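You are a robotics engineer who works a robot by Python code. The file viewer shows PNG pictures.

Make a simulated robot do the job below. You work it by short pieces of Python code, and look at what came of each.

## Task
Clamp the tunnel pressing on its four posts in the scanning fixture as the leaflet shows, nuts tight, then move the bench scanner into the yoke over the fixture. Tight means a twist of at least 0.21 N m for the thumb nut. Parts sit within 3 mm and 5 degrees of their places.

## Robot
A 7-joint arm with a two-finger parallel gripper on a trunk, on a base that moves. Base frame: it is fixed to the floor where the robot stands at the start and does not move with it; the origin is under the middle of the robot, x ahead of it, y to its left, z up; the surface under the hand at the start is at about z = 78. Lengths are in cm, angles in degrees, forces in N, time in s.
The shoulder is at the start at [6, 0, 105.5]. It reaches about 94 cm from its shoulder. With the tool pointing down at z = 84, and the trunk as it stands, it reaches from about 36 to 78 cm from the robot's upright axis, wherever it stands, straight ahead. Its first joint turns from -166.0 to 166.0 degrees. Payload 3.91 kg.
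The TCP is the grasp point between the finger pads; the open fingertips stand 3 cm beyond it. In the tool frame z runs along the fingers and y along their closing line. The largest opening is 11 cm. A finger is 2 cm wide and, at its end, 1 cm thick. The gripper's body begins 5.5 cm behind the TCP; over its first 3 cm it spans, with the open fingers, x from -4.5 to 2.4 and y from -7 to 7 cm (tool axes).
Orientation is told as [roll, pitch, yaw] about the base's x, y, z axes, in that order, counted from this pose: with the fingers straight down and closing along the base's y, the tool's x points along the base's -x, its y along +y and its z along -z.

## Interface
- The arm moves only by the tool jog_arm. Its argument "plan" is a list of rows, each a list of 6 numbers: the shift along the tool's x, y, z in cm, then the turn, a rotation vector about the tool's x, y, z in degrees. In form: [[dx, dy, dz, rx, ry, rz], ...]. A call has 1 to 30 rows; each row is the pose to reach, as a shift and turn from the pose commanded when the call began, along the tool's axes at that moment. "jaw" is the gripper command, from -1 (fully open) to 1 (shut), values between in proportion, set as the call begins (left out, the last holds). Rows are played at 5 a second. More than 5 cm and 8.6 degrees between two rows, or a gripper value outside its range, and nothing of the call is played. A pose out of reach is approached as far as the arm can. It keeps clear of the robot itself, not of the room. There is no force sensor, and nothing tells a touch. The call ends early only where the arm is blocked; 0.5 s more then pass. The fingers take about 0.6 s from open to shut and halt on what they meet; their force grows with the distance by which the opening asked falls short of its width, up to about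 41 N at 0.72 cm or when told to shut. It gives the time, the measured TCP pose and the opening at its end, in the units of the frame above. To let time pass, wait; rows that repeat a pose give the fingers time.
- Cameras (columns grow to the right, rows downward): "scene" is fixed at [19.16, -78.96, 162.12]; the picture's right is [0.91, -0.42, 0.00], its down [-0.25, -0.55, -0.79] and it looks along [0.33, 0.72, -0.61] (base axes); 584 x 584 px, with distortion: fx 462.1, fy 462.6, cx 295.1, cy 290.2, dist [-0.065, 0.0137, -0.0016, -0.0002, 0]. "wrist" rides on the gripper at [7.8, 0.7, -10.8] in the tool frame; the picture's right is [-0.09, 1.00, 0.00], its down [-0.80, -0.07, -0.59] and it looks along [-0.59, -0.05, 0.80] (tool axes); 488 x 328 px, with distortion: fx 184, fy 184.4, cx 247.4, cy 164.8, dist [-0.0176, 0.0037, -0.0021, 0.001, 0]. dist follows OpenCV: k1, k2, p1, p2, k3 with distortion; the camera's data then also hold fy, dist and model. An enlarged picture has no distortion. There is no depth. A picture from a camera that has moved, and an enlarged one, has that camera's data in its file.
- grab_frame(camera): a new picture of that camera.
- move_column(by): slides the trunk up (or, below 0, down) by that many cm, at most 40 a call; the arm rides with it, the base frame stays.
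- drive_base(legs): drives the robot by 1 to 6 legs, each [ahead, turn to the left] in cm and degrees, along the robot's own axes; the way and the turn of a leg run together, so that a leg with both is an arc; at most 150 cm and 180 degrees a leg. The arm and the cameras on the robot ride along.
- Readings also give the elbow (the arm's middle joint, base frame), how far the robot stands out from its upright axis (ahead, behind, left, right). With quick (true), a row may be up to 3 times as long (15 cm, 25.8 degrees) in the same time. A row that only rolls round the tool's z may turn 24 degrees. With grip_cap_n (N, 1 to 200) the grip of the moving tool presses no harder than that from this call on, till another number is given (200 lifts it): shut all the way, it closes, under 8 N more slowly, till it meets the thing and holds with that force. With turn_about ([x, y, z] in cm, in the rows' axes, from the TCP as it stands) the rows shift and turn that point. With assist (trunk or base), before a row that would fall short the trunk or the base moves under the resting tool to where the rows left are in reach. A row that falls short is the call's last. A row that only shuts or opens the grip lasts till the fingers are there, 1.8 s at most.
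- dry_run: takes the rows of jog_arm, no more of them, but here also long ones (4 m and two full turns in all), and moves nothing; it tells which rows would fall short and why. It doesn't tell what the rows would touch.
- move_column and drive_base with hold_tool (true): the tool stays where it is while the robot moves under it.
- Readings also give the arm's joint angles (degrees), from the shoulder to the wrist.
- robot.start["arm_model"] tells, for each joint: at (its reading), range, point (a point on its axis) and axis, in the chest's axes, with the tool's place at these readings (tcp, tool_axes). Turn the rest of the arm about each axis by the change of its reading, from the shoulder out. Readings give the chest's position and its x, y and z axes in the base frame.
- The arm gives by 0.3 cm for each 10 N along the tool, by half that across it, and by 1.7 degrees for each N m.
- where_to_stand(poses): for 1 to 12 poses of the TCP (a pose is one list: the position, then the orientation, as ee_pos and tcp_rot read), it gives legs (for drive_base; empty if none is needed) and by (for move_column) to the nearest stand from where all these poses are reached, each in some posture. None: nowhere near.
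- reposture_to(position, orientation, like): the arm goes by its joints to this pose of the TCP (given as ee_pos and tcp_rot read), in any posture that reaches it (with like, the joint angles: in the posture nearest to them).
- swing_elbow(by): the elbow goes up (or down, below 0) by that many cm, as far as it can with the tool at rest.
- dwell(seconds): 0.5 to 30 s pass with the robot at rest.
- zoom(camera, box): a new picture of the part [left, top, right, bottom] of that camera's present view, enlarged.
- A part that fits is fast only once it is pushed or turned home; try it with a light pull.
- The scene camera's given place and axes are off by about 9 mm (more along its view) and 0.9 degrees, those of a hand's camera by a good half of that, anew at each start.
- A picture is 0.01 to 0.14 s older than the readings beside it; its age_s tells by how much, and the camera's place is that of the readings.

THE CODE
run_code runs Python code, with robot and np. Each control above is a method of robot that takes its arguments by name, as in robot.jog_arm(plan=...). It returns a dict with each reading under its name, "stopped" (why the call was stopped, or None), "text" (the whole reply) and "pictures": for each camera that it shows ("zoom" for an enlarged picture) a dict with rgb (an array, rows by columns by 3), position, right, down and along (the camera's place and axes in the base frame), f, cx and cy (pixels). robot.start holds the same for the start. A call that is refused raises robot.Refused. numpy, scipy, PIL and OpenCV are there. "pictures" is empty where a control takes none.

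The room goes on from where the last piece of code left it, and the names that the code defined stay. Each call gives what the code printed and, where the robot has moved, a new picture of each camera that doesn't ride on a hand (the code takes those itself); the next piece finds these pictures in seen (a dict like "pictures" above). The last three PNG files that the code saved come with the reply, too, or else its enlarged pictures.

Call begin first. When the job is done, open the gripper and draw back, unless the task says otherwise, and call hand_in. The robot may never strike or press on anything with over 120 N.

Request:
begin()

```text
The code runs in /workdir/runs/start0.
clock: 0.0
ee_pos: [26.92, 28.8, 127.36]
tcp_rot: [0.1, 0.0, 0.0]
opening: 11.0
joint angles: [-56.8, -4.8, -2.5, 94.2, -0.2, 90.6, 54.3]
elbow: [6.68, 0.44, 143.5]
trunk travel left (down, up): [-50.0, 11.0]
robot x, y, heading: [0.4, -0.14, 0.2]
stands out: [32.3, 25.0, 35.8, 25.8]
chest position: [0.05, -0.06, 105.42]
chest axes: [[1.0, 0.0, 0.0], [0.0, 1.0, -0.0001], [0.0, 0.0001, 1.0]]
at 0 s; pictures: scene
```

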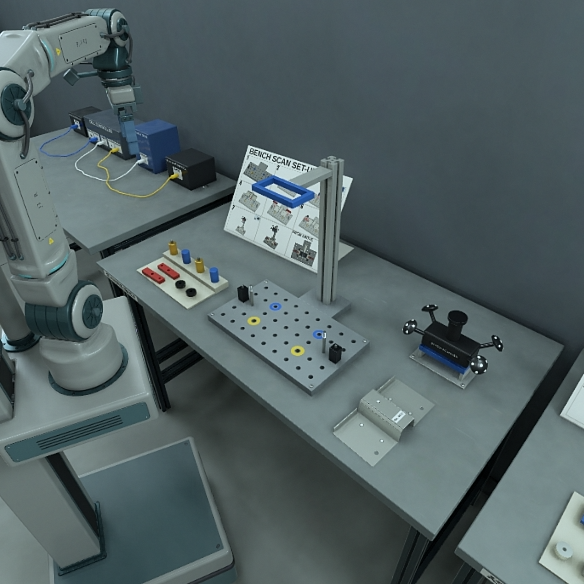

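```python
from PIL import Image
import json
def save(p,name):
    Image.fromarray(np.asarray(p['rgb']).astype(np.uint8)).save(name)
print({k:(v if k!='pictures' else list(v)) for k,v in robot.start.items()})
r=robot.zoom(camera='scene',box=[215,135,365,285]); save(r['pictures']['zoom'],'a.png')
print(r['text'])
r=robot.zoom(camera='scene',box=[130,220,250,340]); save(r['pictures']['zoom'],'b.png')
r=robot.zoom(camera='scene',box=[200,250,380,430]); save(r['pictures']['zoom'],'c.png')
```

```text
{'stopped': None, 'text': 'clock: 0.0\nee_pos: [26.92, 28.8, 127.36]\ntcp_rot: [0.1, 0.0, 0.0]\nopening: 11.0\njoint angles: [-56.8, -4.8, -2.5, 94.2, -0.2, 90.6, 54.3]\nelbow: [6.68, 0.44, 143.5]\ntrunk travel left (down, up): [-50.0, 11.0]\nrobot x, y, heading: [0.4, -0.14, 0.2]\nstands out: [32.3, 25.0, 35.8, 25.8]\nchest position: [0.05, -0.06, 105.42]\nchest axes: [[1.0, 0.0, 0.0], [0.0, 1.0, -0.0001], [0.0, 0.0001, 1.0]]', 'clock': 0.0, 'ee_pos': [26.92, 28.8, 127.36], 'tcp_rot': [0.1, 0.0, 0.0], 'opening': 11.0, 'joint angles': [-56.8, -4.8, -2.5, 94.2, -0.2, 90.6, 54.3], 'elbow': [6.68, 0.44, 143.5], 'trunk travel left (down, up)': [-50.0, 11.0], 'robot x, y, heading': [0.4, -0.14, 0.2], 'stands out': [32.3, 25.0, 35.8, 25.8], 'chest position': [0.05, -0.06, 105.42], 'chest axes': [[1.0, 0.0, 0.0], [0.0, 1.0, -0.0001], [0.0, 0.0001, 1.0]], 'pictures': ['scene', 'wrist'], 'arm_model': {'at': [-56.81, -4.81, -2.5, 94.24, -0.21, 90.57, 54.3], 'range': [[-164.0, 164.0], [-84.0, 118.0], [-147.0, 147.0], [2.0, 147.0], [-164.0, 164.0], [-115.0, 115.0], [-172.0, 172.0]], 'point': [[6.0, -0.01, -15.99], [6.0, -0.02, 0.01], [5.48, -0.82, 11.37], [6.45, 0.37, 38.19], [12.97, 9.43, 42.08], [26.86, 28.76, 42.32], [26.86, 28.76, 35.32]], 'axis': [[0.0, 0.0001, -1.0], [-0.8368, 0.5474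, 0.0001], [-0.0459, -0.0703, 0.9965], [-0.8123, 0.5832, 0.0037], [0.5832, 0.8122, 0.0101], [-0.8123, 0.5833, 0.0], [0.0001, 0.0001, -1.0]], 'slides': [False, False, False, False, False, False, False], 'tcp': [26.86, 28.76, 21.82], 'tool_axes': [[-1.0, -0.0003, -0.0001], [-0.0003, 1.0, 0.0001], [0.0001, 0.0001, -1.0]]}}
3.86 times; it has an f, cx and cy of its own
at 0 s; pictures: a.png, b.png, c.png
```

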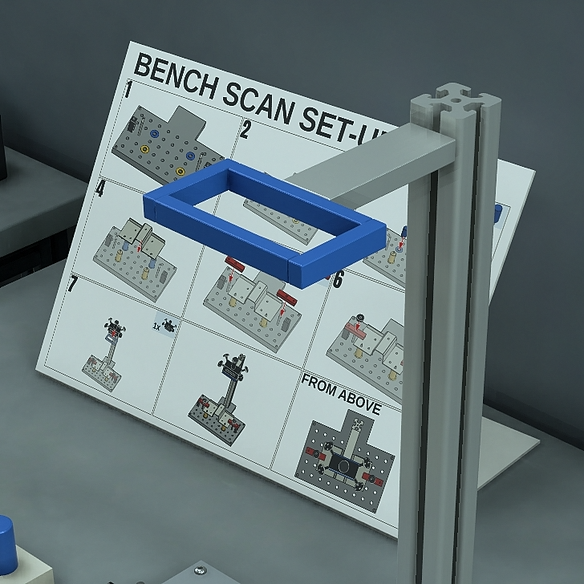

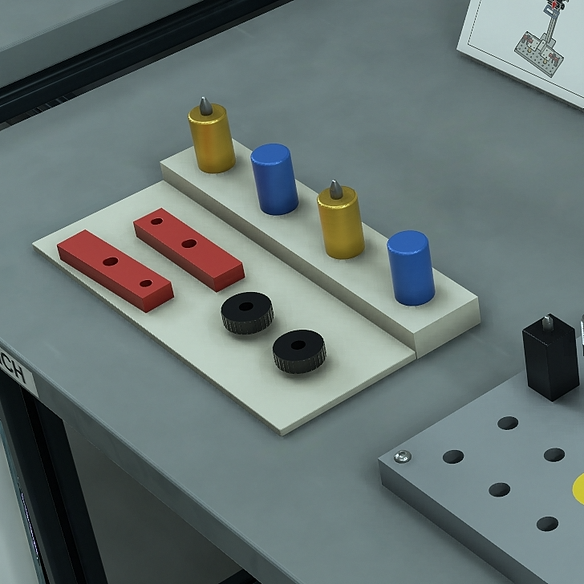

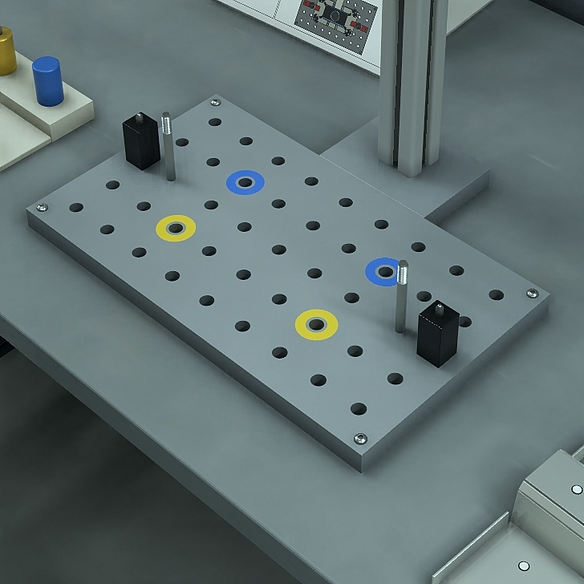

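```python
r=robot.zoom(camera='scene',box=[325,365,445,485]); save(r['pictures']['zoom'],'a.png')
r=robot.zoom(camera='scene',box=[395,285,515,405]); save(r['pictures']['zoom'],'b.png')
r=robot.grab_frame(camera='wrist'); save(r['pictures']['wrist'],'c.png')
print({k:v for k,v in r['pictures']['wrist'].items() if k!='rgb'})
print({k:v for k,v in robot.start['pictures']['scene'].items() if k!='rgb'})
```

```text
{'position': array([ 18.98,  29.51, 138.21]), 'right': array([8.720e-02, 9.961e-01, 8.000e-04]), 'down': array([ 0.8016, -0.0707,  0.5938]), 'along': array([ 0.5916, -0.0511, -0.8046]), 'f': 184.0, 'cx': 247.4, 'cy': 164.8, 'fy': 184.4, 'dist': array([-0.0176,  0.0037, -0.0021,  0.001 ,  0.    ]), 'model': 'radial', 'age_s': 0.038}
{'position': array([ 19.16, -78.96, 162.12]), 'right': array([ 0.9087, -0.4174,  0.    ]), 'down': array([-0.2532, -0.5513, -0.7949]), 'along': array([ 0.3318,  0.7224, -0.6067]), 'f': 462.1, 'cx': 295.1, 'cy': 290.2, 'fy': 462.6, 'dist': array([-0.065 ,  0.0137, -0.0016, -0.0002,  0.    ]), 'model': 'radial', 'age_s': 0.016}
at 0 s; pictures: a.png, b.png, c.png
```

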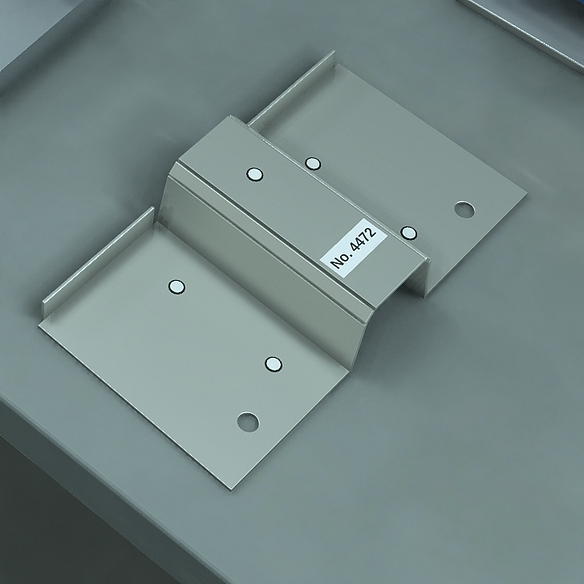

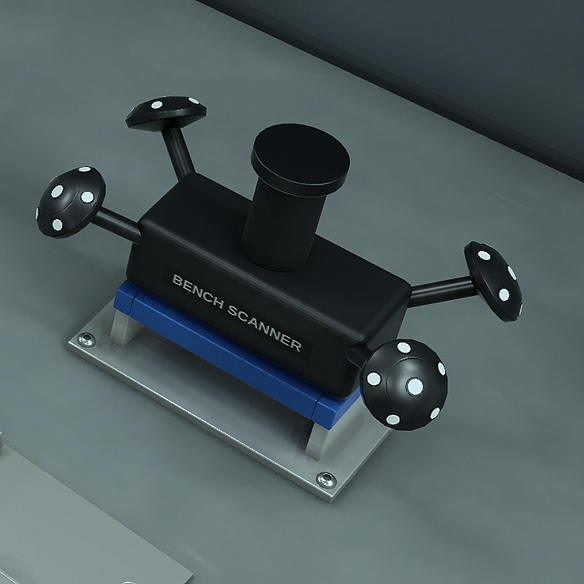

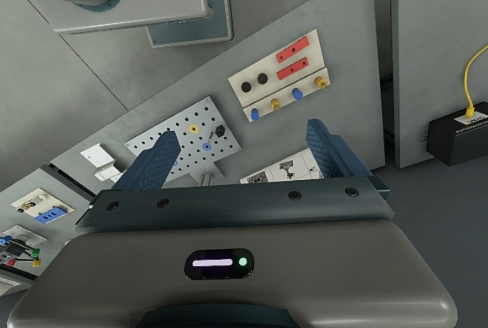

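```python
import cv2
from scipy.spatial.transform import Rotation as Rot
np.set_printoptions(precision=3,suppress=True,linewidth=150)
def camK(p):
    K=np.array([[p['f'],0,p['cx']],[0,p.get('fy',p['f']),p['cy']],[0,0,1.]])
    d=np.array(p.get('dist',np.zeros(5)),float) if p.get('dist',None) is not None else np.zeros(5)
    return K,d
def camR(p):
    M=np.array([p['right'],p['down'],p['along']],float).T
    U,S,Vt=np.linalg.svd(M); return U@Vt
def ray(p,uv):
    K,d=camK(p)
    n=cv2.undistortPointsIter(np.array([[uv]],float),K,d,None,None,(3,50,1e-10))[0,0]
    v=camR(p)@np.array([n[0],n[1],1.]); return np.array(p['position'],float),v/np.linalg.norm(v)
def onz(p,uv,z):
    o,v=ray(p,uv); return o+v*(z-o[2])/v[2]
def proj(p,X):
    K,d=camK(p); X=np.atleast_2d(np.array(X,float))
    Xc=(X-np.array(p['position']))@camR(p)
    uv,_=cv2.projectPoints(Xc,np.zeros(3),np.zeros(3),K,d); return uv[:,0,:]
def tri(obs):
    A=np.zeros((3,3));b=np.zeros(3)
    rs=[ray(p,uv) for p,uv in obs]
    for o,v in rs:
        M=np.eye(3)-np.outer(v,v);A+=M;b+=M@o
    X=np.linalg.solve(A,b)
    return X,[np.linalg.norm(np.cross(X-o,v)) for o,v in rs]
S0=robot.start['pictures']['scene']; W0=r['pictures']['wrist']
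for n,uv in dict(t1=(97,262),t2=(433,537),t3=(564,345),p1=(208,315),p2=(311,391),p3=(369,341),p4=(266,279),tray1=(137,270),tray2=(188,308),press=(373,466),press2=(333,432),press3=(433,404),scan=(464,387),leaf1=(224,230),leaf2=(317,272)).items():
    print(n,onz(S0,uv,78))
print(tri([(S0,(254,321)),(W0,(193,129))]))
print(tri([(S0,(275,306)),(W0,(207,146))]))
print(tri([(S0,(188,308)),(W0,(228,78))]))
print(tri([(S0,(137,270)),(W0,(316,29))]))
```

```text
t1 [12.11  62.352 78.   ]
t2 [ 57.198 -55.362  78.   ]
t3 [119.853 -30.339  78.   ]
p1 [38.129 20.977 78.   ]
p2 [ 52.327 -15.672  78.   ]
p3 [73.64  -6.907 78.   ]
p4 [59.355 30.158 78.   ]
tray1 [23.529 52.01  78.   ]
tray2 [33.76  26.361 78.   ]
press [ 55.049 -38.521  78.   ]
press2 [ 51.597 -27.885  78.   ]
press3 [ 75.923 -30.938  78.   ]
scan [ 85.817 -30.031  78.   ]
leaf1 [56.732 64.609 78.   ]
leaf2 [75.42  26.923 78.   ]
(array([46.113,  8.805, 81.3  ]), [np.float64(1.6243159133843832), np.float64(1.6243159133843903)])
(array([53.388, 12.058, 81.202]), [np.float64(1.8154849863113227), np.float64(1.8154849863113358)])
(array([31.615, 22.922, 80.419]), [np.float64(1.7001549395593483), np.float64(1.7001549395593472)])
(array([21.877, 46.557, 81.495]), [np.float64(1.4700673678351772), np.float64(1.4700673678351837)])
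at 0 s; pictures: none, as the robot has not moved
```

```python
R0=np.diag([-1.,1,-1])
def rpy2R(rpy): return Rot.from_euler('xyz',rpy,degrees=True).as_matrix()@R0
def R2rpy(R): return Rot.from_matrix(R@R0.T).as_euler('xyz',degrees=True)
ST={'p':np.array(robot.start['ee_pos'],float),'R':rpy2R([0,0,0]),'last':robot.start}
def meas(r=None):
    r=r or ST['last']; return np.array(r['ee_pos'],float),rpy2R(r['tcp_rot'])
def sync(r=None):
    if r is not None: ST['last']=r
    ST['p'],ST['R']=meas()
def brief(r): 
    return f"t={r['clock']} pos={r['ee_pos']} rot={r['tcp_rot']} open={r['opening']} q={r['joint angles']} stop={r['stopped']}"
def rows_to(ways,step=4.0,ang=7.0):
    p0,Rr0=ST['p'],ST['R']; pa,Ra=p0,Rr0; rows=[]; poses=[]
    for p,R in ways:
        p=np.array(p,float)
        rv=Rot.from_matrix(Ra.T@R).as_rotvec()
        n=max(1,int(np.ceil(max(np.linalg.norm(p-pa)/step,np.degrees(np.linalg.norm(rv))/ang)-1e-9)))
        for i in range(1,n+1):
            pi=pa+(p-pa)*i/n; Ri=Ra@Rot.from_rotvec(rv*i/n).as_matrix()
            poses.append((pi,Ri))
        pa,Ra=p,R
    return poses
def mkrows(poses):
    p0,Rr0=ST['p'],ST['R']
    return [[float(x) for x in np.r_[Rr0.T@(p-p0),Rot.from_matrix(Rr0.T@R).as_rotvec(degrees=True)]] for p,R in poses]
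def play(poses,verbose=True,**kw):
    i=0
    while i<len(poses):
        ch=poses[i:i+30]
        # keep total turn per call below 170 deg
        for k,(p,R) in enumerate(ch):
            if np.linalg.norm(Rot.from_matrix(ST['R'].T@R).as_rotvec(degrees=True))>165: ch=ch[:k];break
        r=robot.jog_arm(plan=mkrows(ch),**kw); ST['last']=r
        ST['p'],ST['R']=ch[-1]; i+=len(ch)
        if r['stopped']:
            print('STOPPED',r['text']); sync(); return r
    if verbose: print(brief(r))
    return r
def go(p=None,rpy=None,R=None,step=4.0,ang=7.0,**kw):
    if p is None: p=ST['p']
    if R is None: R=ST['R'] if rpy is None else rpy2R(rpy)
    return play(rows_to([(p,R)],step,ang),**kw)
def dry(p,rpy):
    r=robot.dry_run(plan=mkrows(rows_to([(p,rpy2R(rpy))],step=12,ang=20))); return r['text']
def grab(name=None,cam='wrist'):
    r=robot.grab_frame(camera=cam); p=r['pictures'][cam]; p['tcp']=meas(r); ST['last']=r
    if name: save(p,name)
    return p
def zoom(box,name=None,cam='wrist'):
    r=robot.zoom(camera=cam,box=[int(b) for b in box]); p=r['pictures']['zoom']; p['tcp']=meas(r) if 'ee_pos' in r else meas(); p['box']=box
    if name: save(p,name)
    return p
print(dry([43,39,115],[0,-40,21]))
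```

```text
every row is in reach
at 0 s; pictures: scene
```

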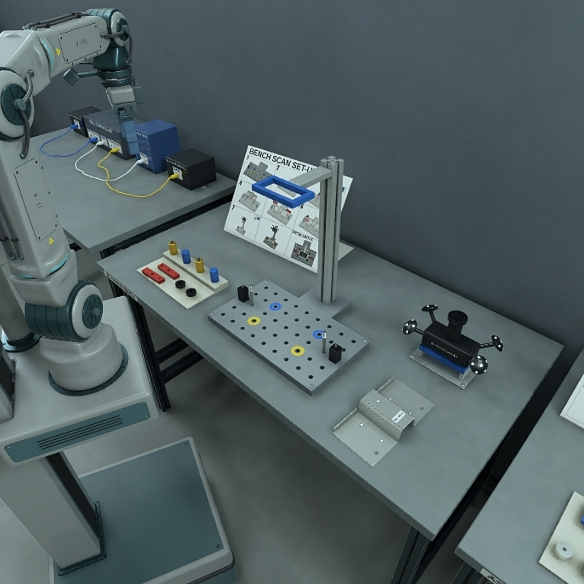

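```python
go([45,39,112],[0,-40,21])
w=grab('a.png')
```

```text
t=2.0 pos=[44.87, 39.08, 112.02] rot=[0.0, -39.8, 20.8] open=11.0 q=[-56.3, 11.4, -4.7, 108.6, -38.6, 30.3, 59.7] stop=None
Traceback (most recent call last):
  File "code5", line 3, in <module>
    w=grab('a.png')
  File "code4", line 47, in grab
    r=robot.grab_frame(camera=cam); p=r['pictures'][cam]; p['tcp']=meas(r); ST['last']=r
                                                                   ~~~~^^^
  File "code4", line 7, in meas
    r=r or ST['last']; return np.array(r['ee_pos'],float),rpy2R(r['tcp_rot'])
                                       ~^^^^^^^^^^
KeyError: 'ee_pos'
at 2 s; pictures: scene
```

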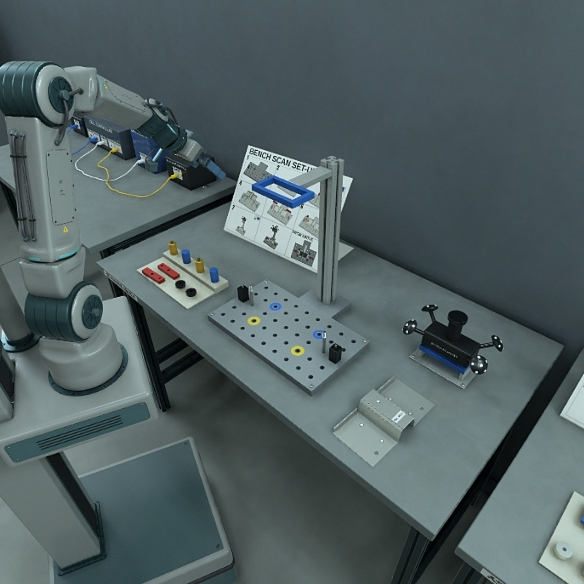

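```python
def grab(name=None,cam='wrist'):
    r=robot.grab_frame(camera=cam); p=r['pictures'][cam]; p['tcp']=meas()
    if name: save(p,name)
    return p
def zoom(box,name=None,cam='wrist'):
    r=robot.zoom(camera=cam,box=[int(b) for b in box]); p=r['pictures']['zoom']; p['tcp']=meas(); p['box']=box
    if name: save(p,name)
    return p
w=grab('a.png')
z=zoom([120,0,380,200],'b.png'); print({k:v for k,v in z.items() if k!='rgb'}, z['rgb'].shape)
```

```text
{'position': array([ 32.49,  35.12, 115.31]), 'right': array([-0.293,  0.954,  0.057]), 'down': array([0.245, 0.018, 0.969]), 'along': array([ 0.924,  0.298, -0.239]), 'f': 298.2, 'cx': 240.4, 'cy': 269.4, 'age_s': 0.035, 'tcp': (array([ 44.87,  39.08, 112.02]), array([[-0.718, -0.355,  0.598],
       [-0.273,  0.935,  0.227],
       [-0.64 ,  0.   , -0.768]])), 'box': [120, 0, 380, 200]} (327, 488, 3)
at 2 s; pictures: a.png, b.png
```

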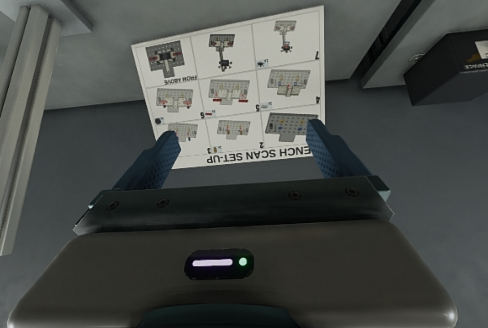

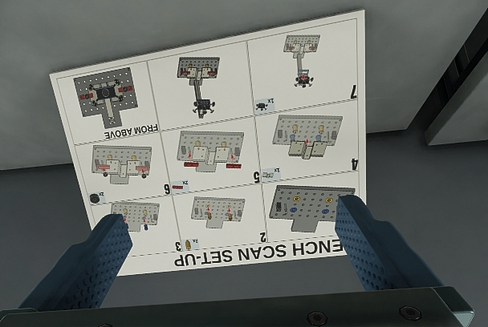

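```python
def mosaic(ps,name,cols=2,rot=True):
    ims=[np.rot90(p['rgb'],2) if rot else p['rgb'] for p in ps]
    h=max(i.shape[0] for i in ims);w_=max(i.shape[1] for i in ims)
    rows=(len(ims)+cols-1)//cols
    M=np.zeros((rows*h,cols*w_,3),np.uint8)
    for k,i in enumerate(ims): M[(k//cols)*h:(k//cols)*h+i.shape[0],(k%cols)*w_:(k%cols)*w_+i.shape[1]]=i
    Image.fromarray(M).save(name)
def zc(u,v,m=6,name=None,cam='wrist'):
    if cam=='wrist': hw,hh=244/m,164/m
    else: hw=hh=292/m
    W,H=(488,328) if cam=='wrist' else (584,584)
    u=min(max(u,hw),W-hw);v=min(max(v,hh),H-hh)
    return zoom([round(u-hw),round(v-hh),round(u+hw),round(v+hh)],name,cam)
ps=[zc(*c) for c in [(288,86),(228,92),(176,100),(287,38),(223,50),(167,57)]]
mosaic(ps,'a.png',cols=3)
```

```text
at 2 s; pictures: a.png
```

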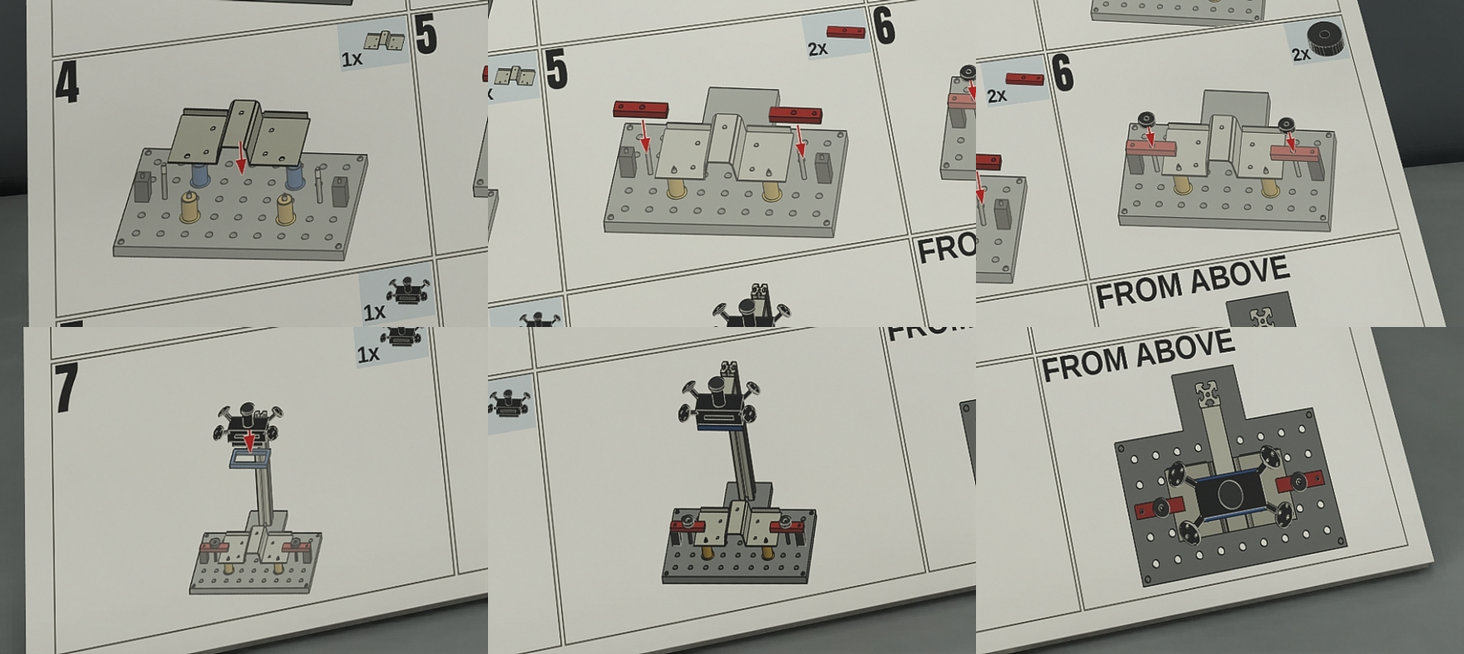

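```python
go([50,41,109],[0,-48,21])
w=grab('a.png')
```

```text
t=2.9 pos=[49.75, 41.05, 109.0] rot=[0.2, -47.9, 20.9] open=11.0 q=[-62.1, 19.2, -14.5, 107.4, -58.5, 19.5, 79.7] stop=None
at 3 s; pictures: scene, a.png
```

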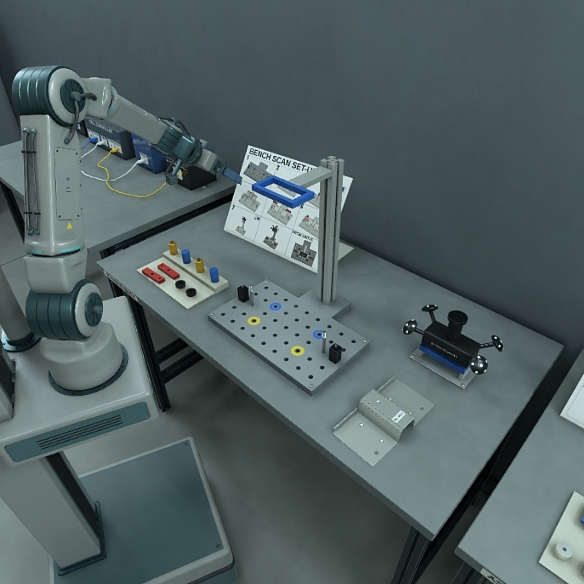

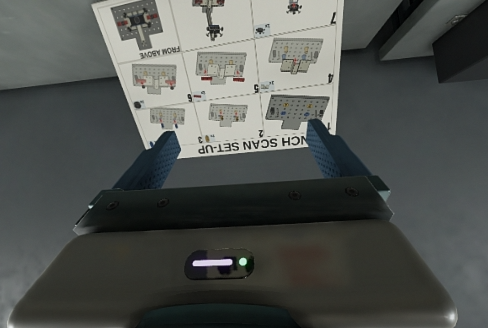

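```python
ps=[zc(*c) for c in [(298,110),(229,118),(166,122),(223,70),(156,82),(138,27)]]
mosaic(ps,'a.png',cols=3)
```

```text
at 3 s; pictures: a.png
```

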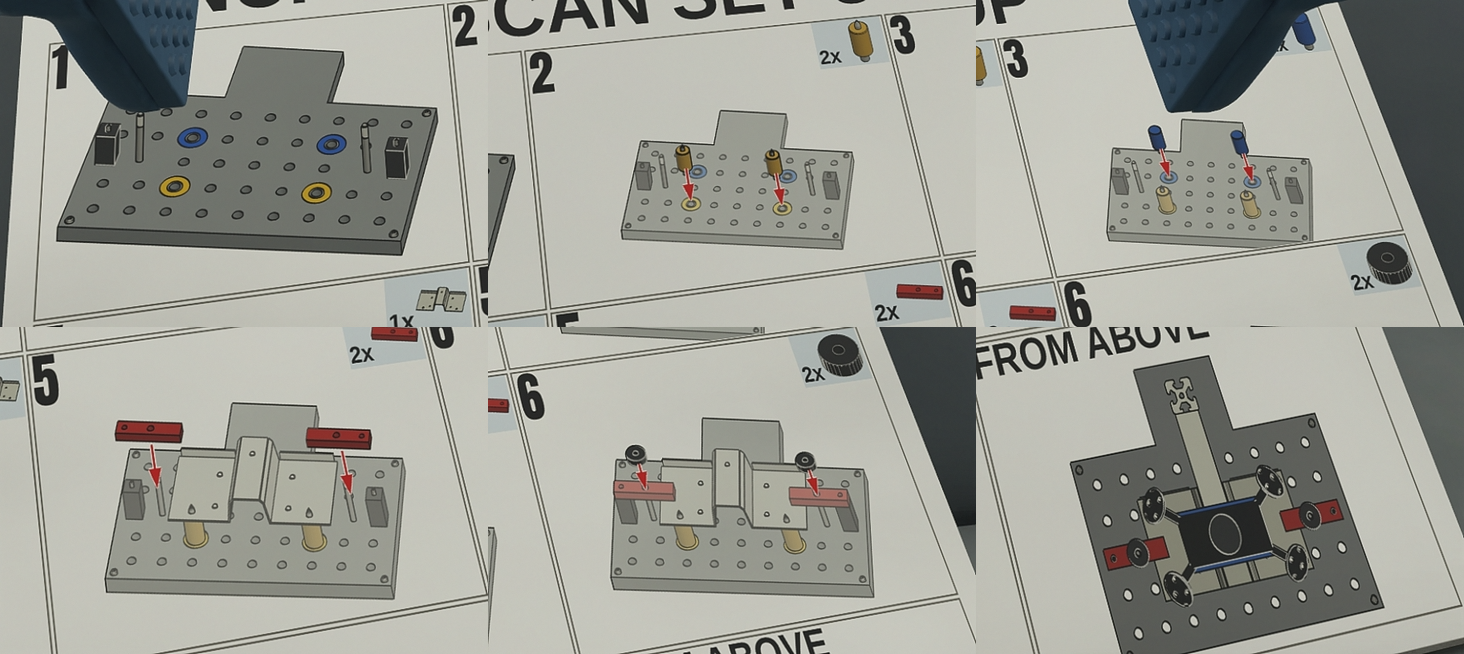

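```python
b=onz(S0,(328,300),80); print('mast base',b)
for zt in (110,112,114,116,118,120): print(zt,proj(S0,[b[0],b[1],zt]),onz(S0,(282,190),zt-2))
print(onz(S0,(457,316),95),onz(S0,(443,368),78))
go([36,30,108],[0,0,21])
w=grab('a.png')
```

```text
mast base [70.676 10.721 80.   ]
110 [[333.211 204.529]] [ 64.154  27.483 108.   ]
112 [[333.608 197.096]] [ 62.492  23.549 110.   ]
114 [[334.013 189.509]] [ 60.829  19.616 112.   ]
116 [[334.424 181.764]] [ 59.166  15.682 114.   ]
118 [[334.843 173.857]] [ 57.503  11.748 116.   ]
120 [[335.27  165.783]] [ 55.841   7.815 118.   ]
[ 84.946 -22.944  95.   ] [ 85.196 -22.954  78.   ]
t=4.8 pos=[35.86, 30.01, 108.03] rot=[0.1, -0.1, 21.0] open=11.0 q=[-37.8, 9.6, 8.0, 109.9, -1.5, 60.6, 25.5] stop=None
at 5 s; pictures: scene, a.png
```

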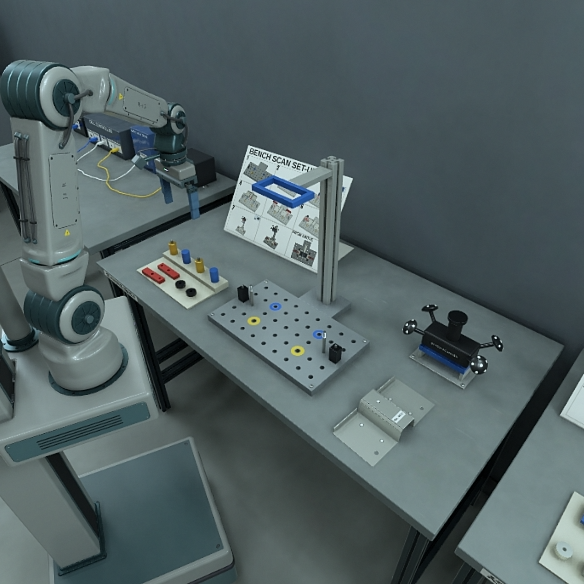

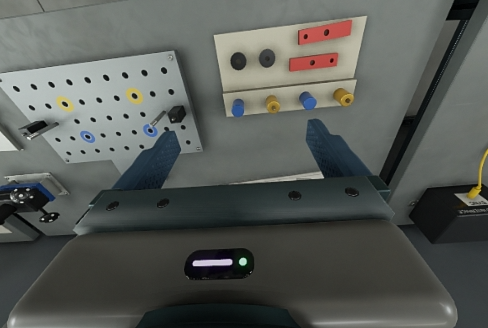

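```python
V=[]
go([38,14,104],[0,-20,10])
V.append(grab('a.png'))
go([36,6,120],[0,-40,10])
V.append(grab('b.png'))
```

```text
t=6.3 pos=[37.93, 14.04, 103.91] rot=[-0.1, -20.1, 10.1] open=11.0 q=[-27.7, -6.5, -0.5, 138.3, -12.0, 29.6, 26.6] stop=None
t=7.7 pos=[36.18, 5.98, 119.88] rot=[0.0, -39.8, 9.8] open=11.0 q=[-27.2, -33.6, -8.3, 135.1, -16.1, 39.5, 17.6] stop=None
at 8 s; pictures: scene, a.png, b.png
```

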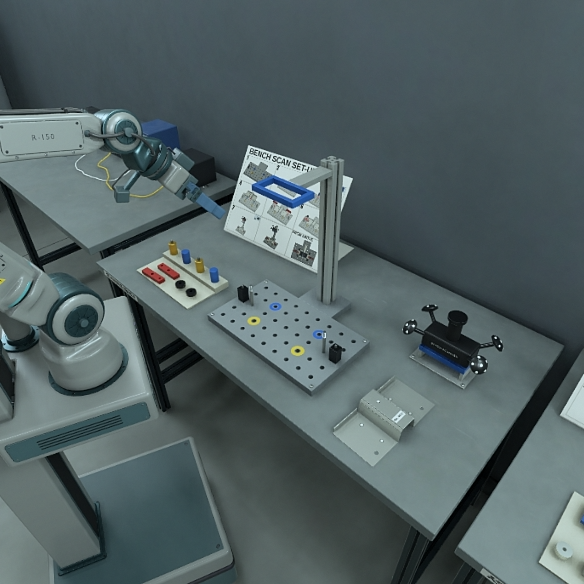

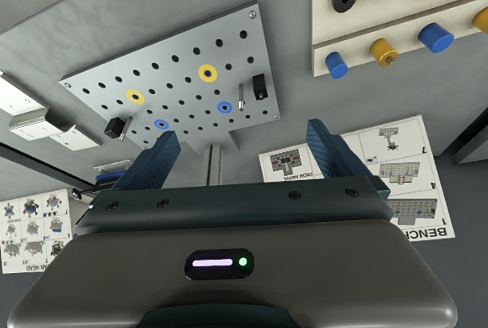

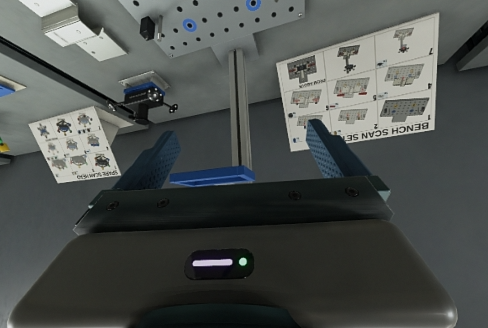

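```python
Yv=[zoom([150,120,290,214],'c.png')]
go([38,14,104],[0,-20,10])
def tiles(box,m=3):
    l,t,r_,b=box; w_,h=488/m,328/m
    nx=max(1,int(np.ceil((r_-l-w_)/(w_*0.85)))+1); ny=max(1,int(np.ceil((b-t-h)/(h*0.8)))+1)
    out=[]
    for y in (np.linspace(t+h/2,b-h/2,ny) if ny>1 else [(t+b)/2]):
        for x in (np.linspace(l+w_/2,r_-w_/2,nx) if nx>1 else [(l+r_)/2]):
            out.append(zc(x,y,m))
    return out
T=tiles([55,0,285,150])
mosaic(T,'a.png',cols=2,rot=False)
print(len(T),[(t['f'],t['cx'],t['cy'],t['along']) for t in T])
```

```text
t=9.2 pos=[37.97, 14.02, 104.01] rot=[-0.1, -19.9, 10.0] open=11.0 q=[-28.2, -6.3, -1.2, 137.9, -11.7, 29.8, 26.2] stop=None
4 [(537.8, 574.1, 488.8, array([ 0.827,  0.094, -0.554])), (543.3, 376.4, 491.4, array([ 0.827,  0.094, -0.554])), (538.1, 573.9, 368.1, array([ 0.827,  0.094, -0.554])), (545.0, 376.3, 370.0, array([ 0.827,  0.094, -0.554]))]
at 9 s; pictures: scene, c.png, a.png
```

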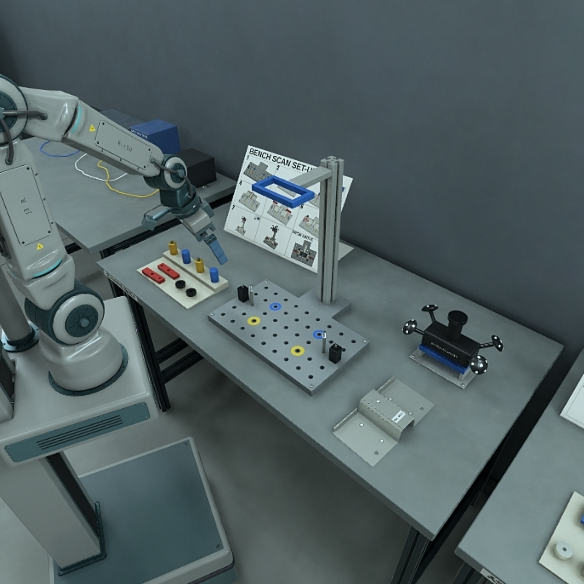

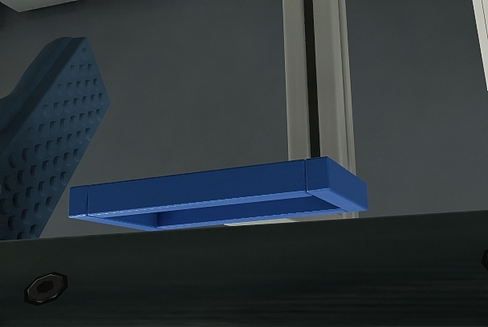

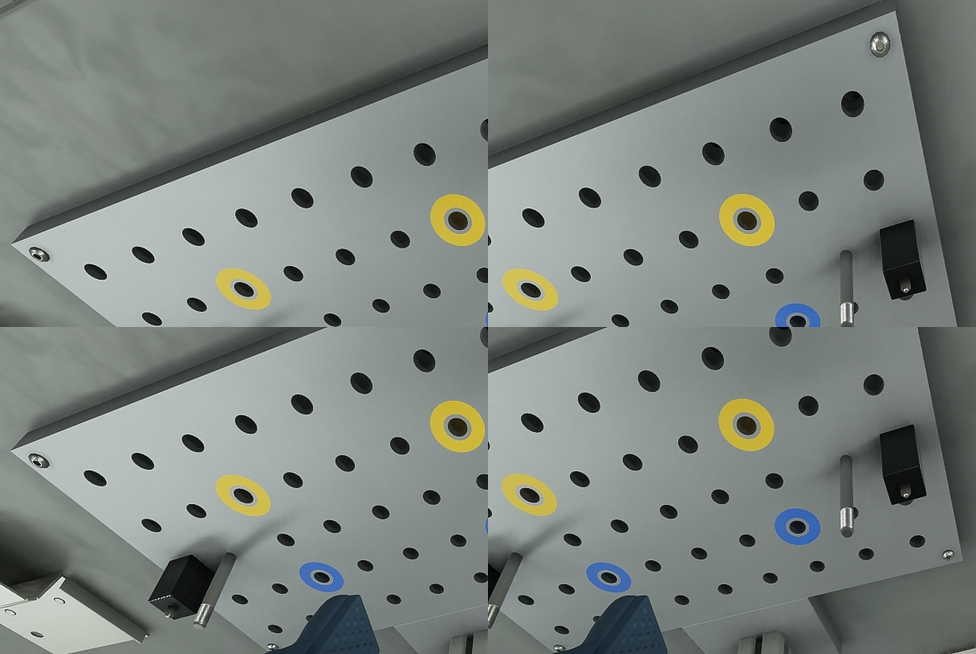

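```python
from scipy import ndimage as ndi
from scipy.optimize import least_squares
def holes(p):
    g=cv2.GaussianBlur(p['rgb'].astype(np.float32).mean(2),(0,0),0.7)
    bg=cv2.medianBlur(g.astype(np.uint8),61).astype(np.float32)
    m=(g<0.68*bg).astype(np.uint8)
    cs,_=cv2.findContours(m,cv2.RETR_EXTERNAL,cv2.CHAIN_APPROX_NONE)
    out=[]
    H,W=g.shape
    for c in cs:
        if len(c)<14: continue
        x,y,w_,h=cv2.boundingRect(c)
        if x<2 or y<2 or x+w_>W-2 or y+h>H-2: continue
        (cx,cy),(a,b),an=cv2.fitEllipse(c); A=cv2.contourArea(c)
        if A<25 or A>4000 or abs(A/(np.pi*a*b/4)-1)>0.06 or min(a,b)/max(a,b)<0.35: continue
        M=cv2.moments(c); out.append((M['m10']/M['m00'],M['m01']/M['m00'],a,b))
    return out
P=np.array([onz(t,h[:2],80) for t in T for h in holes(t)])
print(len(P))
yl=onz(T[1],(258,220),80); yr=onz(T[1],(44,290),80); print(yl,yr,np.linalg.norm(yl-yr),np.degrees(np.arctan2(-(yl-yr)[0],(yl-yr)[1])))
print(onz(T[3],(309,200),80),onz(T[3],(120,250),80))
for uv in [(70,187),(325,157),(367,183)]:
    pass
print(tri([(Yv[0],(70,215)),(S0,(215+303/3.893,135+265/3.893))]))
print(tri([(Yv[0],(327,190)),(S0,(215+144/3.893,135+197/3.893))]))
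```

```text
89
[45.396  8.365 80.   ] [51.204 -5.997 80.   ] 15.492507799498078 22.018902737376443
[52.653 11.316 80.   ] [58.33  -3.171 80.   ]
(array([ 53.005,  -3.964, 119.444]), [np.float64(1.2098760467303096), np.float64(1.2098760467302851)])
(array([ 48.754,   7.296, 119.429]), [np.float64(1.08574738410174), np.float64(1.085747384101775)])
at 9 s; pictures: none, as the robot has not moved
```

```python
AM=robot.start['arm_model']
def fk(q,chest=None,axes=None):
    l=ST['last']
    chest=np.array(l['chest position'] if chest is None else chest); A=np.array(l['chest axes'] if axes is None else axes).T
    Rm=np.eye(3);t=np.zeros(3);pts=[]
    for i in range(7):
        p=np.array(AM['point'][i]);a=np.array(AM['axis'][i]);a=a/np.linalg.norm(a)
        pts.append(Rm@p+t)
        Ri=Rot.from_rotvec(a*np.radians(q[i]-AM['at'][i])).as_matrix()
        t=Rm@(p-Ri@p)+t; Rm=Rm@Ri
    pts.append(Rm@np.array(AM['tcp'])+t)
    return np.array([A@x+chest for x in pts]),A@Rm@np.array(AM['tool_axes']).T
YAW=22.0
def uvw(yaw=None):
    a=np.radians(YAW if yaw is None else yaw); return np.array([np.cos(a),np.sin(a),0]),np.array([-np.sin(a),np.cos(a),0]),np.array([0,0,1.])
U,Vv,Z=uvw()
YC=np.array([54.3,3.0,118.7])
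def boxdist(X,c,half):
    d=np.atleast_2d(X)-c; l=np.abs(np.c_[d@U,d@Vv,d[:,2]])-np.array(half)
    return np.linalg.norm(np.maximum(l,0),axis=1)
def obst(X):
    return np.minimum.reduce([boxdist(X,YC,[3.8,6.4,0.9]),boxdist(X,YC+U*9,[7,1.3,0.9]),boxdist(X,YC+U*16.5-Z*18,[2.2,2.2,21.5])])
def clear(q=None,chest=None,axes=None):
    q=ST['last']['joint angles'] if q is None else q
    P,R=fk(q,chest,axes); out={}
    for n,a,b,r_ in [('upper',P[1],P[3],7),('fore1',P[3],P[4],6),('fore2',P[4],P[5],5),('wrist',P[5],P[7]-R[:,2]*10,5),('body',P[7]+R@[0,-5,-8],P[7]+R@[0,5,-8],4),('cam',P[7]+R@[8,-2,-12],P[7]+R@[8,3,-12],3),('fing',P[7]+R@[0,-6,0],P[7]+R@[0,6,0],3)]:
        out[n]=round(float(obst(np.linspace(a,b,25)).min()-r_),1)
    return out
print(fk(ST['last']['joint angles'])[0],ST['last']['elbow'],clear())
def pbox(p,X,pad=8):
    uv=proj(p,X); return [max(0,uv[:,0].min()-pad),max(0,uv[:,1].min()-pad),min(488,uv[:,0].max()+pad),min(190,uv[:,1].max()+pad)]
PC=np.array([51.9,2.65,80])
def plate_view():
    w=grab(); C=[PC+U*a+Vv*b for a in(-9,9) for b in (-17,0,17)]
    return w,tiles(pbox(w,C))
CAL=[(V[0],T)]
for p,rpy in [([42,26,100],[0,-10,-30]),([41,14,93],[0,-8,0]),([44,0,94],[0,-12,22])]:
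    print(dry(p,rpy)); go(p,rpy); print(clear()); CAL.append(plate_view())
mosaic([c[0] for c in CAL],'a.png',rot=False)
```

```text
[[  6.026  -0.107  89.422]
 [  6.016  -0.119 105.422]
 [  4.912  -0.714 116.753]
 [  5.671  -0.393 143.604]
 [ 15.364   4.563 138.999]
 [ 31.22   12.678 123.207]
 [ 33.568  13.1   116.626]
 [ 38.097  13.914 103.935]] [5.74, -0.22, 143.67] {'upper': 36.2, 'fore1': 32.4, 'fore2': 13.3, 'wrist': 10.5, 'body': 9.7, 'cam': 19.2, 'fing': 13.7}
every row is in reach
t=10.8 pos=[41.82, 25.99, 100.06] rot=[0.1, -9.9, -30.0] open=11.0 q=[-35.8, 16.7, 4.9, 115.6, -15.1, 45.4, 80.9] stop=None
{'upper': 28.9, 'fore1': 23.1, 'fore2': 16.7, 'wrist': 16.6, 'body': 16.4, 'cam': 24.8, 'fing': 21.1}
every row is in reach
t=12.3 pos=[40.92, 13.99, 92.95] rot=[0.2, -8.2, 0.0] open=11.0 q=[-15.7, 15.2, 8.6, 133.8, -13.2, 24.3, 35.6] stop=None
{'upper': 28.3, 'fore1': 19.4, 'fore2': 8.0, 'wrist': 8.0, 'body': 15.2, 'cam': 19.6, 'fing': 22.8}
every row is in reach
t=13.6 pos=[43.91, -0.06, 93.98] rot=[0.2, -12.2, 21.9] open=11.0 q=[22.0, 13.8, 20.8, 134.9, 0.5, 21.1, -24.4] stop=None
{'upper': 30.0, 'fore1': 21.6, 'fore2': 6.9, 'wrist': 6.9, 'body': 14.2, 'cam': 19.1, 'fing': 21.8}
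at 14 s; pictures: scene, a.png
```

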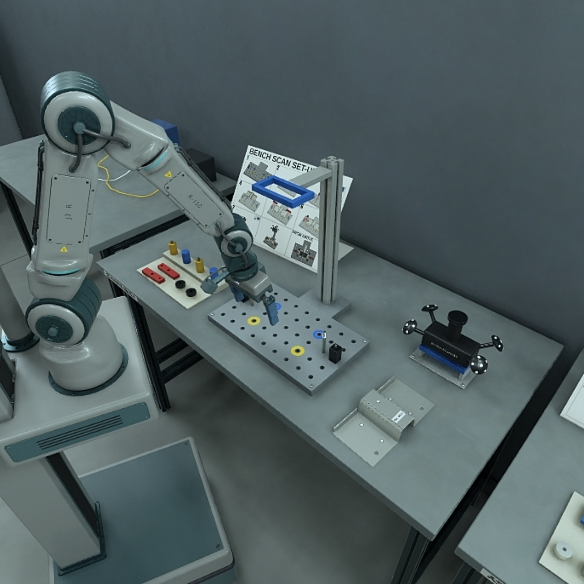

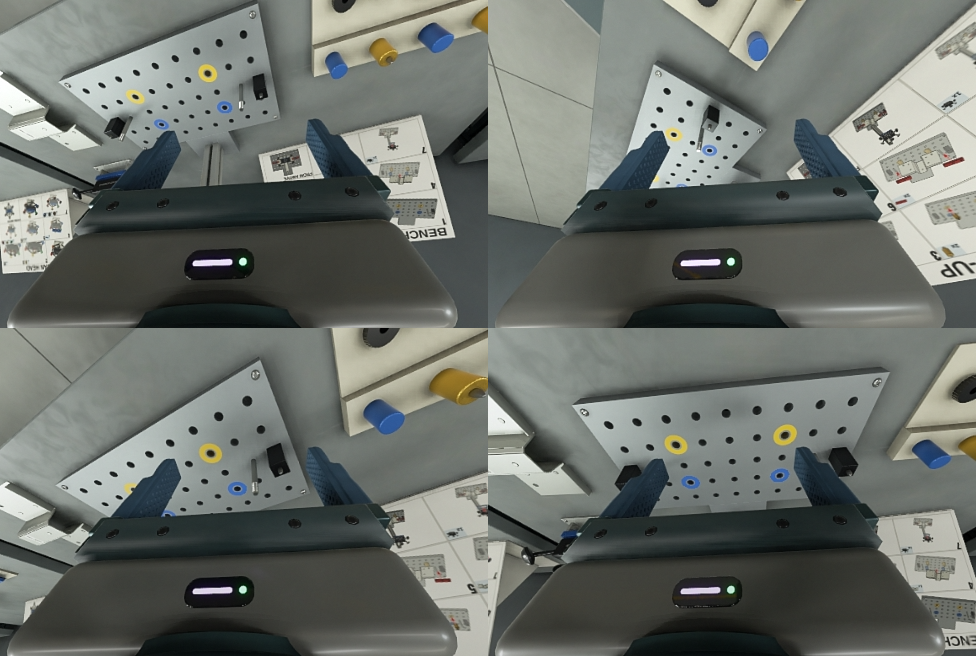

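```python
for p,rpy in [([47,-14,95],[0,-10,50]),([52,-16,95],[0,-8,105])]:
    print(dry(p,rpy)); go(p,rpy); print(clear()); CAL.append(plate_view())
go([45,-12,94],[0,-8,40]); print(clear())
go([43,0,93],[0,-8,10]); print(clear())
for p,rpy in [([44,17,94],[0,-5,-68])]:
    print(dry(p,rpy)); go(p,rpy); print(clear()); CAL.append(plate_view())
mosaic([c[0] for c in CAL[4:]],'a.png',rot=False)
```

```text
every row is in reach
t=15.0 pos=[47.0, -14.05, 94.97] rot=[0.2, -9.9, 50.3] open=11.0 q=[46.3, 22.8, 27.0, 119.6, -1.2, 36.9, -70.7] stop=None
{'upper': 30.6, 'fore1': 23.1, 'fore2': 10.3, 'wrist': 10.3, 'body': 15.8, 'cam': 21.8, 'fing': 22.6}
every row is in reach
t=17.0 pos=[51.94, -15.92, 94.95] rot=[0.0, -7.9, 105.0] open=11.0 q=[48.8, 34.8, 36.1, 103.2, -16.2, 53.0, -111.7] stop=None
{'upper': 28.3, 'fore1': 19.9, 'fore2': 9.7, 'wrist': 9.7, 'body': 15.3, 'cam': 21.0, 'fing': 20.4}
t=19.6 pos=[44.96, -12.06, 93.92] rot=[-0.1, -8.0, 40.1] open=11.0 q=[40.6, 19.8, 22.8, 125.5, -1.3, 31.9, -58.3] stop=None
{'upper': 30.3, 'fore1': 22.9, 'fore2': 9.6, 'wrist': 9.6, 'body': 16.2, 'cam': 21.7, 'fing': 23.5}
t=21.1 pos=[42.93, -0.12, 92.74] rot=[0.1, -8.3, 9.8] open=11.0 q=[12.6, 14.4, 12.6, 135.2, -4.1, 22.5, -6.8] stop=None
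{'upper': 29.2, 'fore1': 20.5, 'fore2': 6.7, 'wrist': 6.7, 'body': 14.7, 'cam': 18.9, 'fing': 22.2}
every row is in reach
t=24.0 pos=[43.97, 17.07, 93.84] rot=[-0.3, -5.1, -67.9] open=11.0 q=[-33.0, 21.2, -7.2, 120.8, -3.9, 38.8, 97.1] stop=None
{'upper': 26.2, 'fore1': 17.6, 'fore2': 7.6, 'wrist': 7.8, 'body': 15.5, 'cam': 20.3, 'fing': 16.4}
at 24 s; pictures: scene, a.png
```

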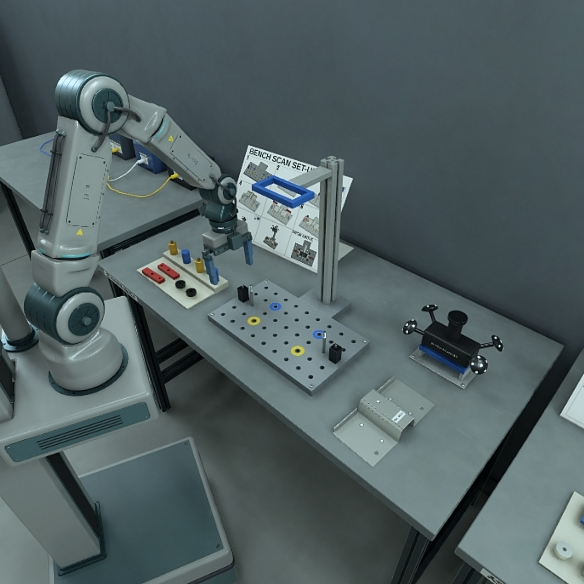

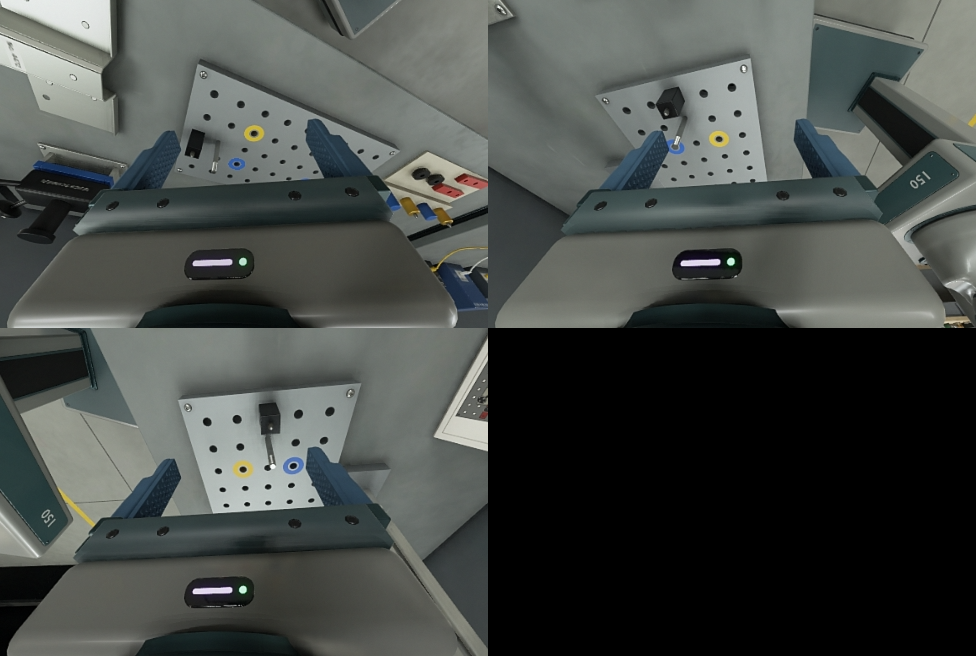

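```python
IJ=np.array([(i,j) for i in range(-2,3) for j in range(-4,5)],float)
def grid(pl):
    u,v,_=uvw(pl[3]); return np.array(pl[:3])+np.outer(IJ[:,0]*pl[4],u)+np.outer(IJ[:,1]*pl[5],v)
def fix(p,he):
    q=dict(p); R=camR(p); q['position']=np.array(p['position'])+R@he[:3]
    R2=R@Rot.from_rotvec(he[3:6],degrees=True).as_matrix(); q['right'],q['down'],q['along']=R2.T
    if len(he)>6:
        q['f']=p['f']*(1+he[6]); q['fy']=p.get('fy',p['f'])*(1+he[6])
    return q
DET=[[(t,np.array([h[:2] for h in holes(t)]).reshape(-1,2)) for t in T_] for w,T_ in CAL]
def match(he,pl,tol,DET):
    G=grid(pl); M=[]
    for k,D in enumerate(DET):
        for t,h in D:
            if not len(h): continue
            tf=fix(t,he); X=np.array([onz(tf,x,pl[2]) for x in h])
            d=np.linalg.norm(X[:,None]-G[None],axis=2); i=d.argmin(1); ok=d.min(1)<tol
            if ok.any(): M.append((k,t,h[ok],i[ok]))
    return M
def resid(he,pl,M):
    G=grid(pl); return [ (proj(fix(t,he),G[i])-h) for k,t,h,i in M]
he=np.zeros(6); pl=np.array([51.9,2.65,80,22,3.9,3.9])
for tol in (1.3,0.7,0.4,0.3):
    M=match(he,pl,tol,DET)
    s=least_squares(lambda x:np.concatenate(resid(x[:6],x[6:],M)).ravel(),np.r_[he,pl],loss='soft_l1')
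    he,pl=s.x[:6],s.x[6:]; print(sum(len(m[2]) for m in M),he,pl,np.sqrt(np.mean(s.fun**2)))
rs=resid(he,pl,M)
for k in range(len(DET)):
    e=np.concatenate([r_ for r_,m in zip(rs,M) if m[0]==k]); print(k,len(e),e.mean(0),e.std(0))
```

```text
357 [ 0.657  0.3   -0.274 -0.904 -0.165  0.103] [52.844  2.944 80.03  21.652  4.002  4.006] 0.44827631788321937
415 [ 0.643  0.389 -0.271 -0.877 -0.124  0.052] [52.878  2.955 80.11  21.73   3.997  4.002] 0.4879971620125318
415 [ 0.643  0.389 -0.271 -0.877 -0.124  0.052] [52.878  2.955 80.11  21.73   3.997  4.002] 0.4879971620125318
415 [ 0.643  0.389 -0.271 -0.877 -0.124  0.052] [52.878  2.955 80.11  21.73   3.997  4.002] 0.4879971620125318
0 88 [-0.057 -0.216] [0.122 0.227]
1 44 [0.074 1.116] [0.17  0.191]
2 56 [-0.141 -0.755] [0.384 0.216]
3 72 [-0.064  0.338] [0.178 0.287]
4 74 [-0.313  0.077] [0.245 0.267]
5 42 [0.665 0.213] [0.145 0.154]
6 39 [ 0.417 -0.473] [0.463 0.367]
at 24 s; pictures: none, as the robot has not moved
```

```python
HE=he.copy(); PL=pl.copy(); YAW=PL[3]; U,Vv,Z=uvw(); PC=PL[:3].copy()
def B(u,v,z): return np.array([PC[0],PC[1],0])+U*u+Vv*v+Z*z
def toB(X):
    d=np.array(X)-np.array([PC[0],PC[1],0]); return np.stack([d@U,d@Vv,d[...,2]],-1)
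def G(name=None): 
    p=fix(grab(name),HE); return p
def ZX(X,m=6,name=None,w=None):
    w=w or G(); uv=proj(w,X)[0]; return fix(zc(uv[0],uv[1],m,name),HE)
# scene camera
Ts=[zc(u,v,5,cam='scene') for u,v in [(260,320),(320,350)]]
DS=[[(t,np.array([h[:2] for h in holes(t)])) for t in Ts]]
zs=zc(290,335,3,cam='scene')
hs=np.zeros(6)
obs=[((254,321),B(-4,8,80.11)),((275,306.5),B(4,8,80.11)),((297.5,350),B(-4,-8,80.11)),((319,334),B(4,-8,80.11))]
s=least_squares(lambda x:np.r_[np.concatenate([proj(fix(S0,x),X)[0]-uv for uv,X in obs]),x[:3]/0.9*0.3,x[3:]/0.9*0.3],hs); hs=s.x; print(hs,s.fun)
for tol in (0.8,0.4):
    M=match(hs,PL,tol,DS)
    s=least_squares(lambda x:np.r_[np.concatenate(resid(x,PL,M)).ravel(),x[:3]/0.9*0.3,x[3:]/0.9*0.3],hs,loss='soft_l1'); hs=s.x; print(hs,len(s.fun),np.sqrt(np.mean(s.fun**2)))
HS=hs.copy()
def ZS(X,m=6,name=None):
    uv=proj(fix(S0,HS),X)[0]; return fix(zc(uv[0],uv[1],m,name,cam='scene'),HS)
sA=ZX(B(0,13.5,84),4,'a.png')
go([33,36,96],[0,0,15]); print(clear())
wt=G('b.png')
```

```text
[-0.298  0.458 -0.458 -0.661 -0.34   0.567] [-0.208 -0.168  0.217  0.117  0.069  0.218 -0.082 -0.159 -0.099  0.153 -0.153 -0.22  -0.113  0.189]
[-0.217 -0.246 -0.025 -0.981 -0.42   0.198] 128 0.07264882962953323
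[-0.217 -0.246 -0.025 -0.981 -0.42   0.198] 128 0.07264882965421521
t=27.0 pos=[33.07, 35.94, 95.8] rot=[-0.1, 0.0, 15.3] open=11.0 q=[-38.5, 23.5, 17.7, 113.9, -10.1, 44.2, 46.9] stop=None
{'upper': 26.9, 'fore1': 24.2, 'fore2': 23.8, 'wrist': 27.3, 'body': 26.7, 'cam': 31.6, 'fing': 31.4}
at 27 s; pictures: scene, a.png, b.png
```

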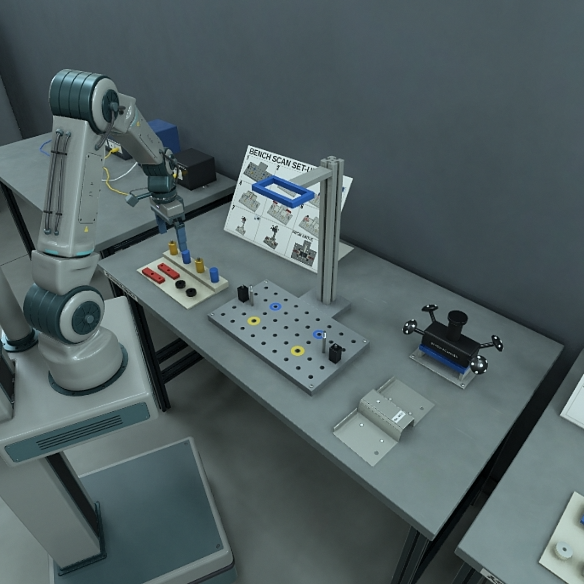

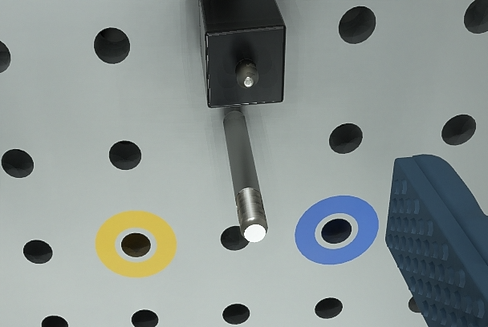

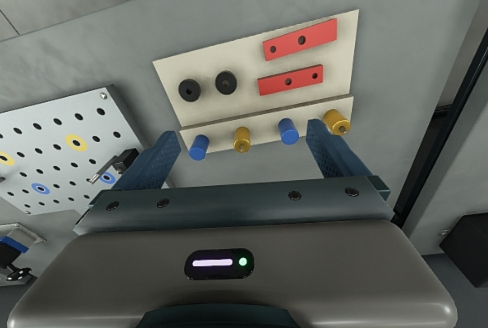

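```python
A1=[fix(zc(u,v,m),HE) for u,v,m in [(220,140,5),(312,128,5),(207,86,6),(296,58,4)]]
mosaic(A1,'a.png',rot=False)
A2=[fix(zc(u,v,6,cam='scene'),HS) for u,v in [(182,272)]]
save(A2[0],'b.png')
```

```text
at 27 s; pictures: a.png, b.png
```

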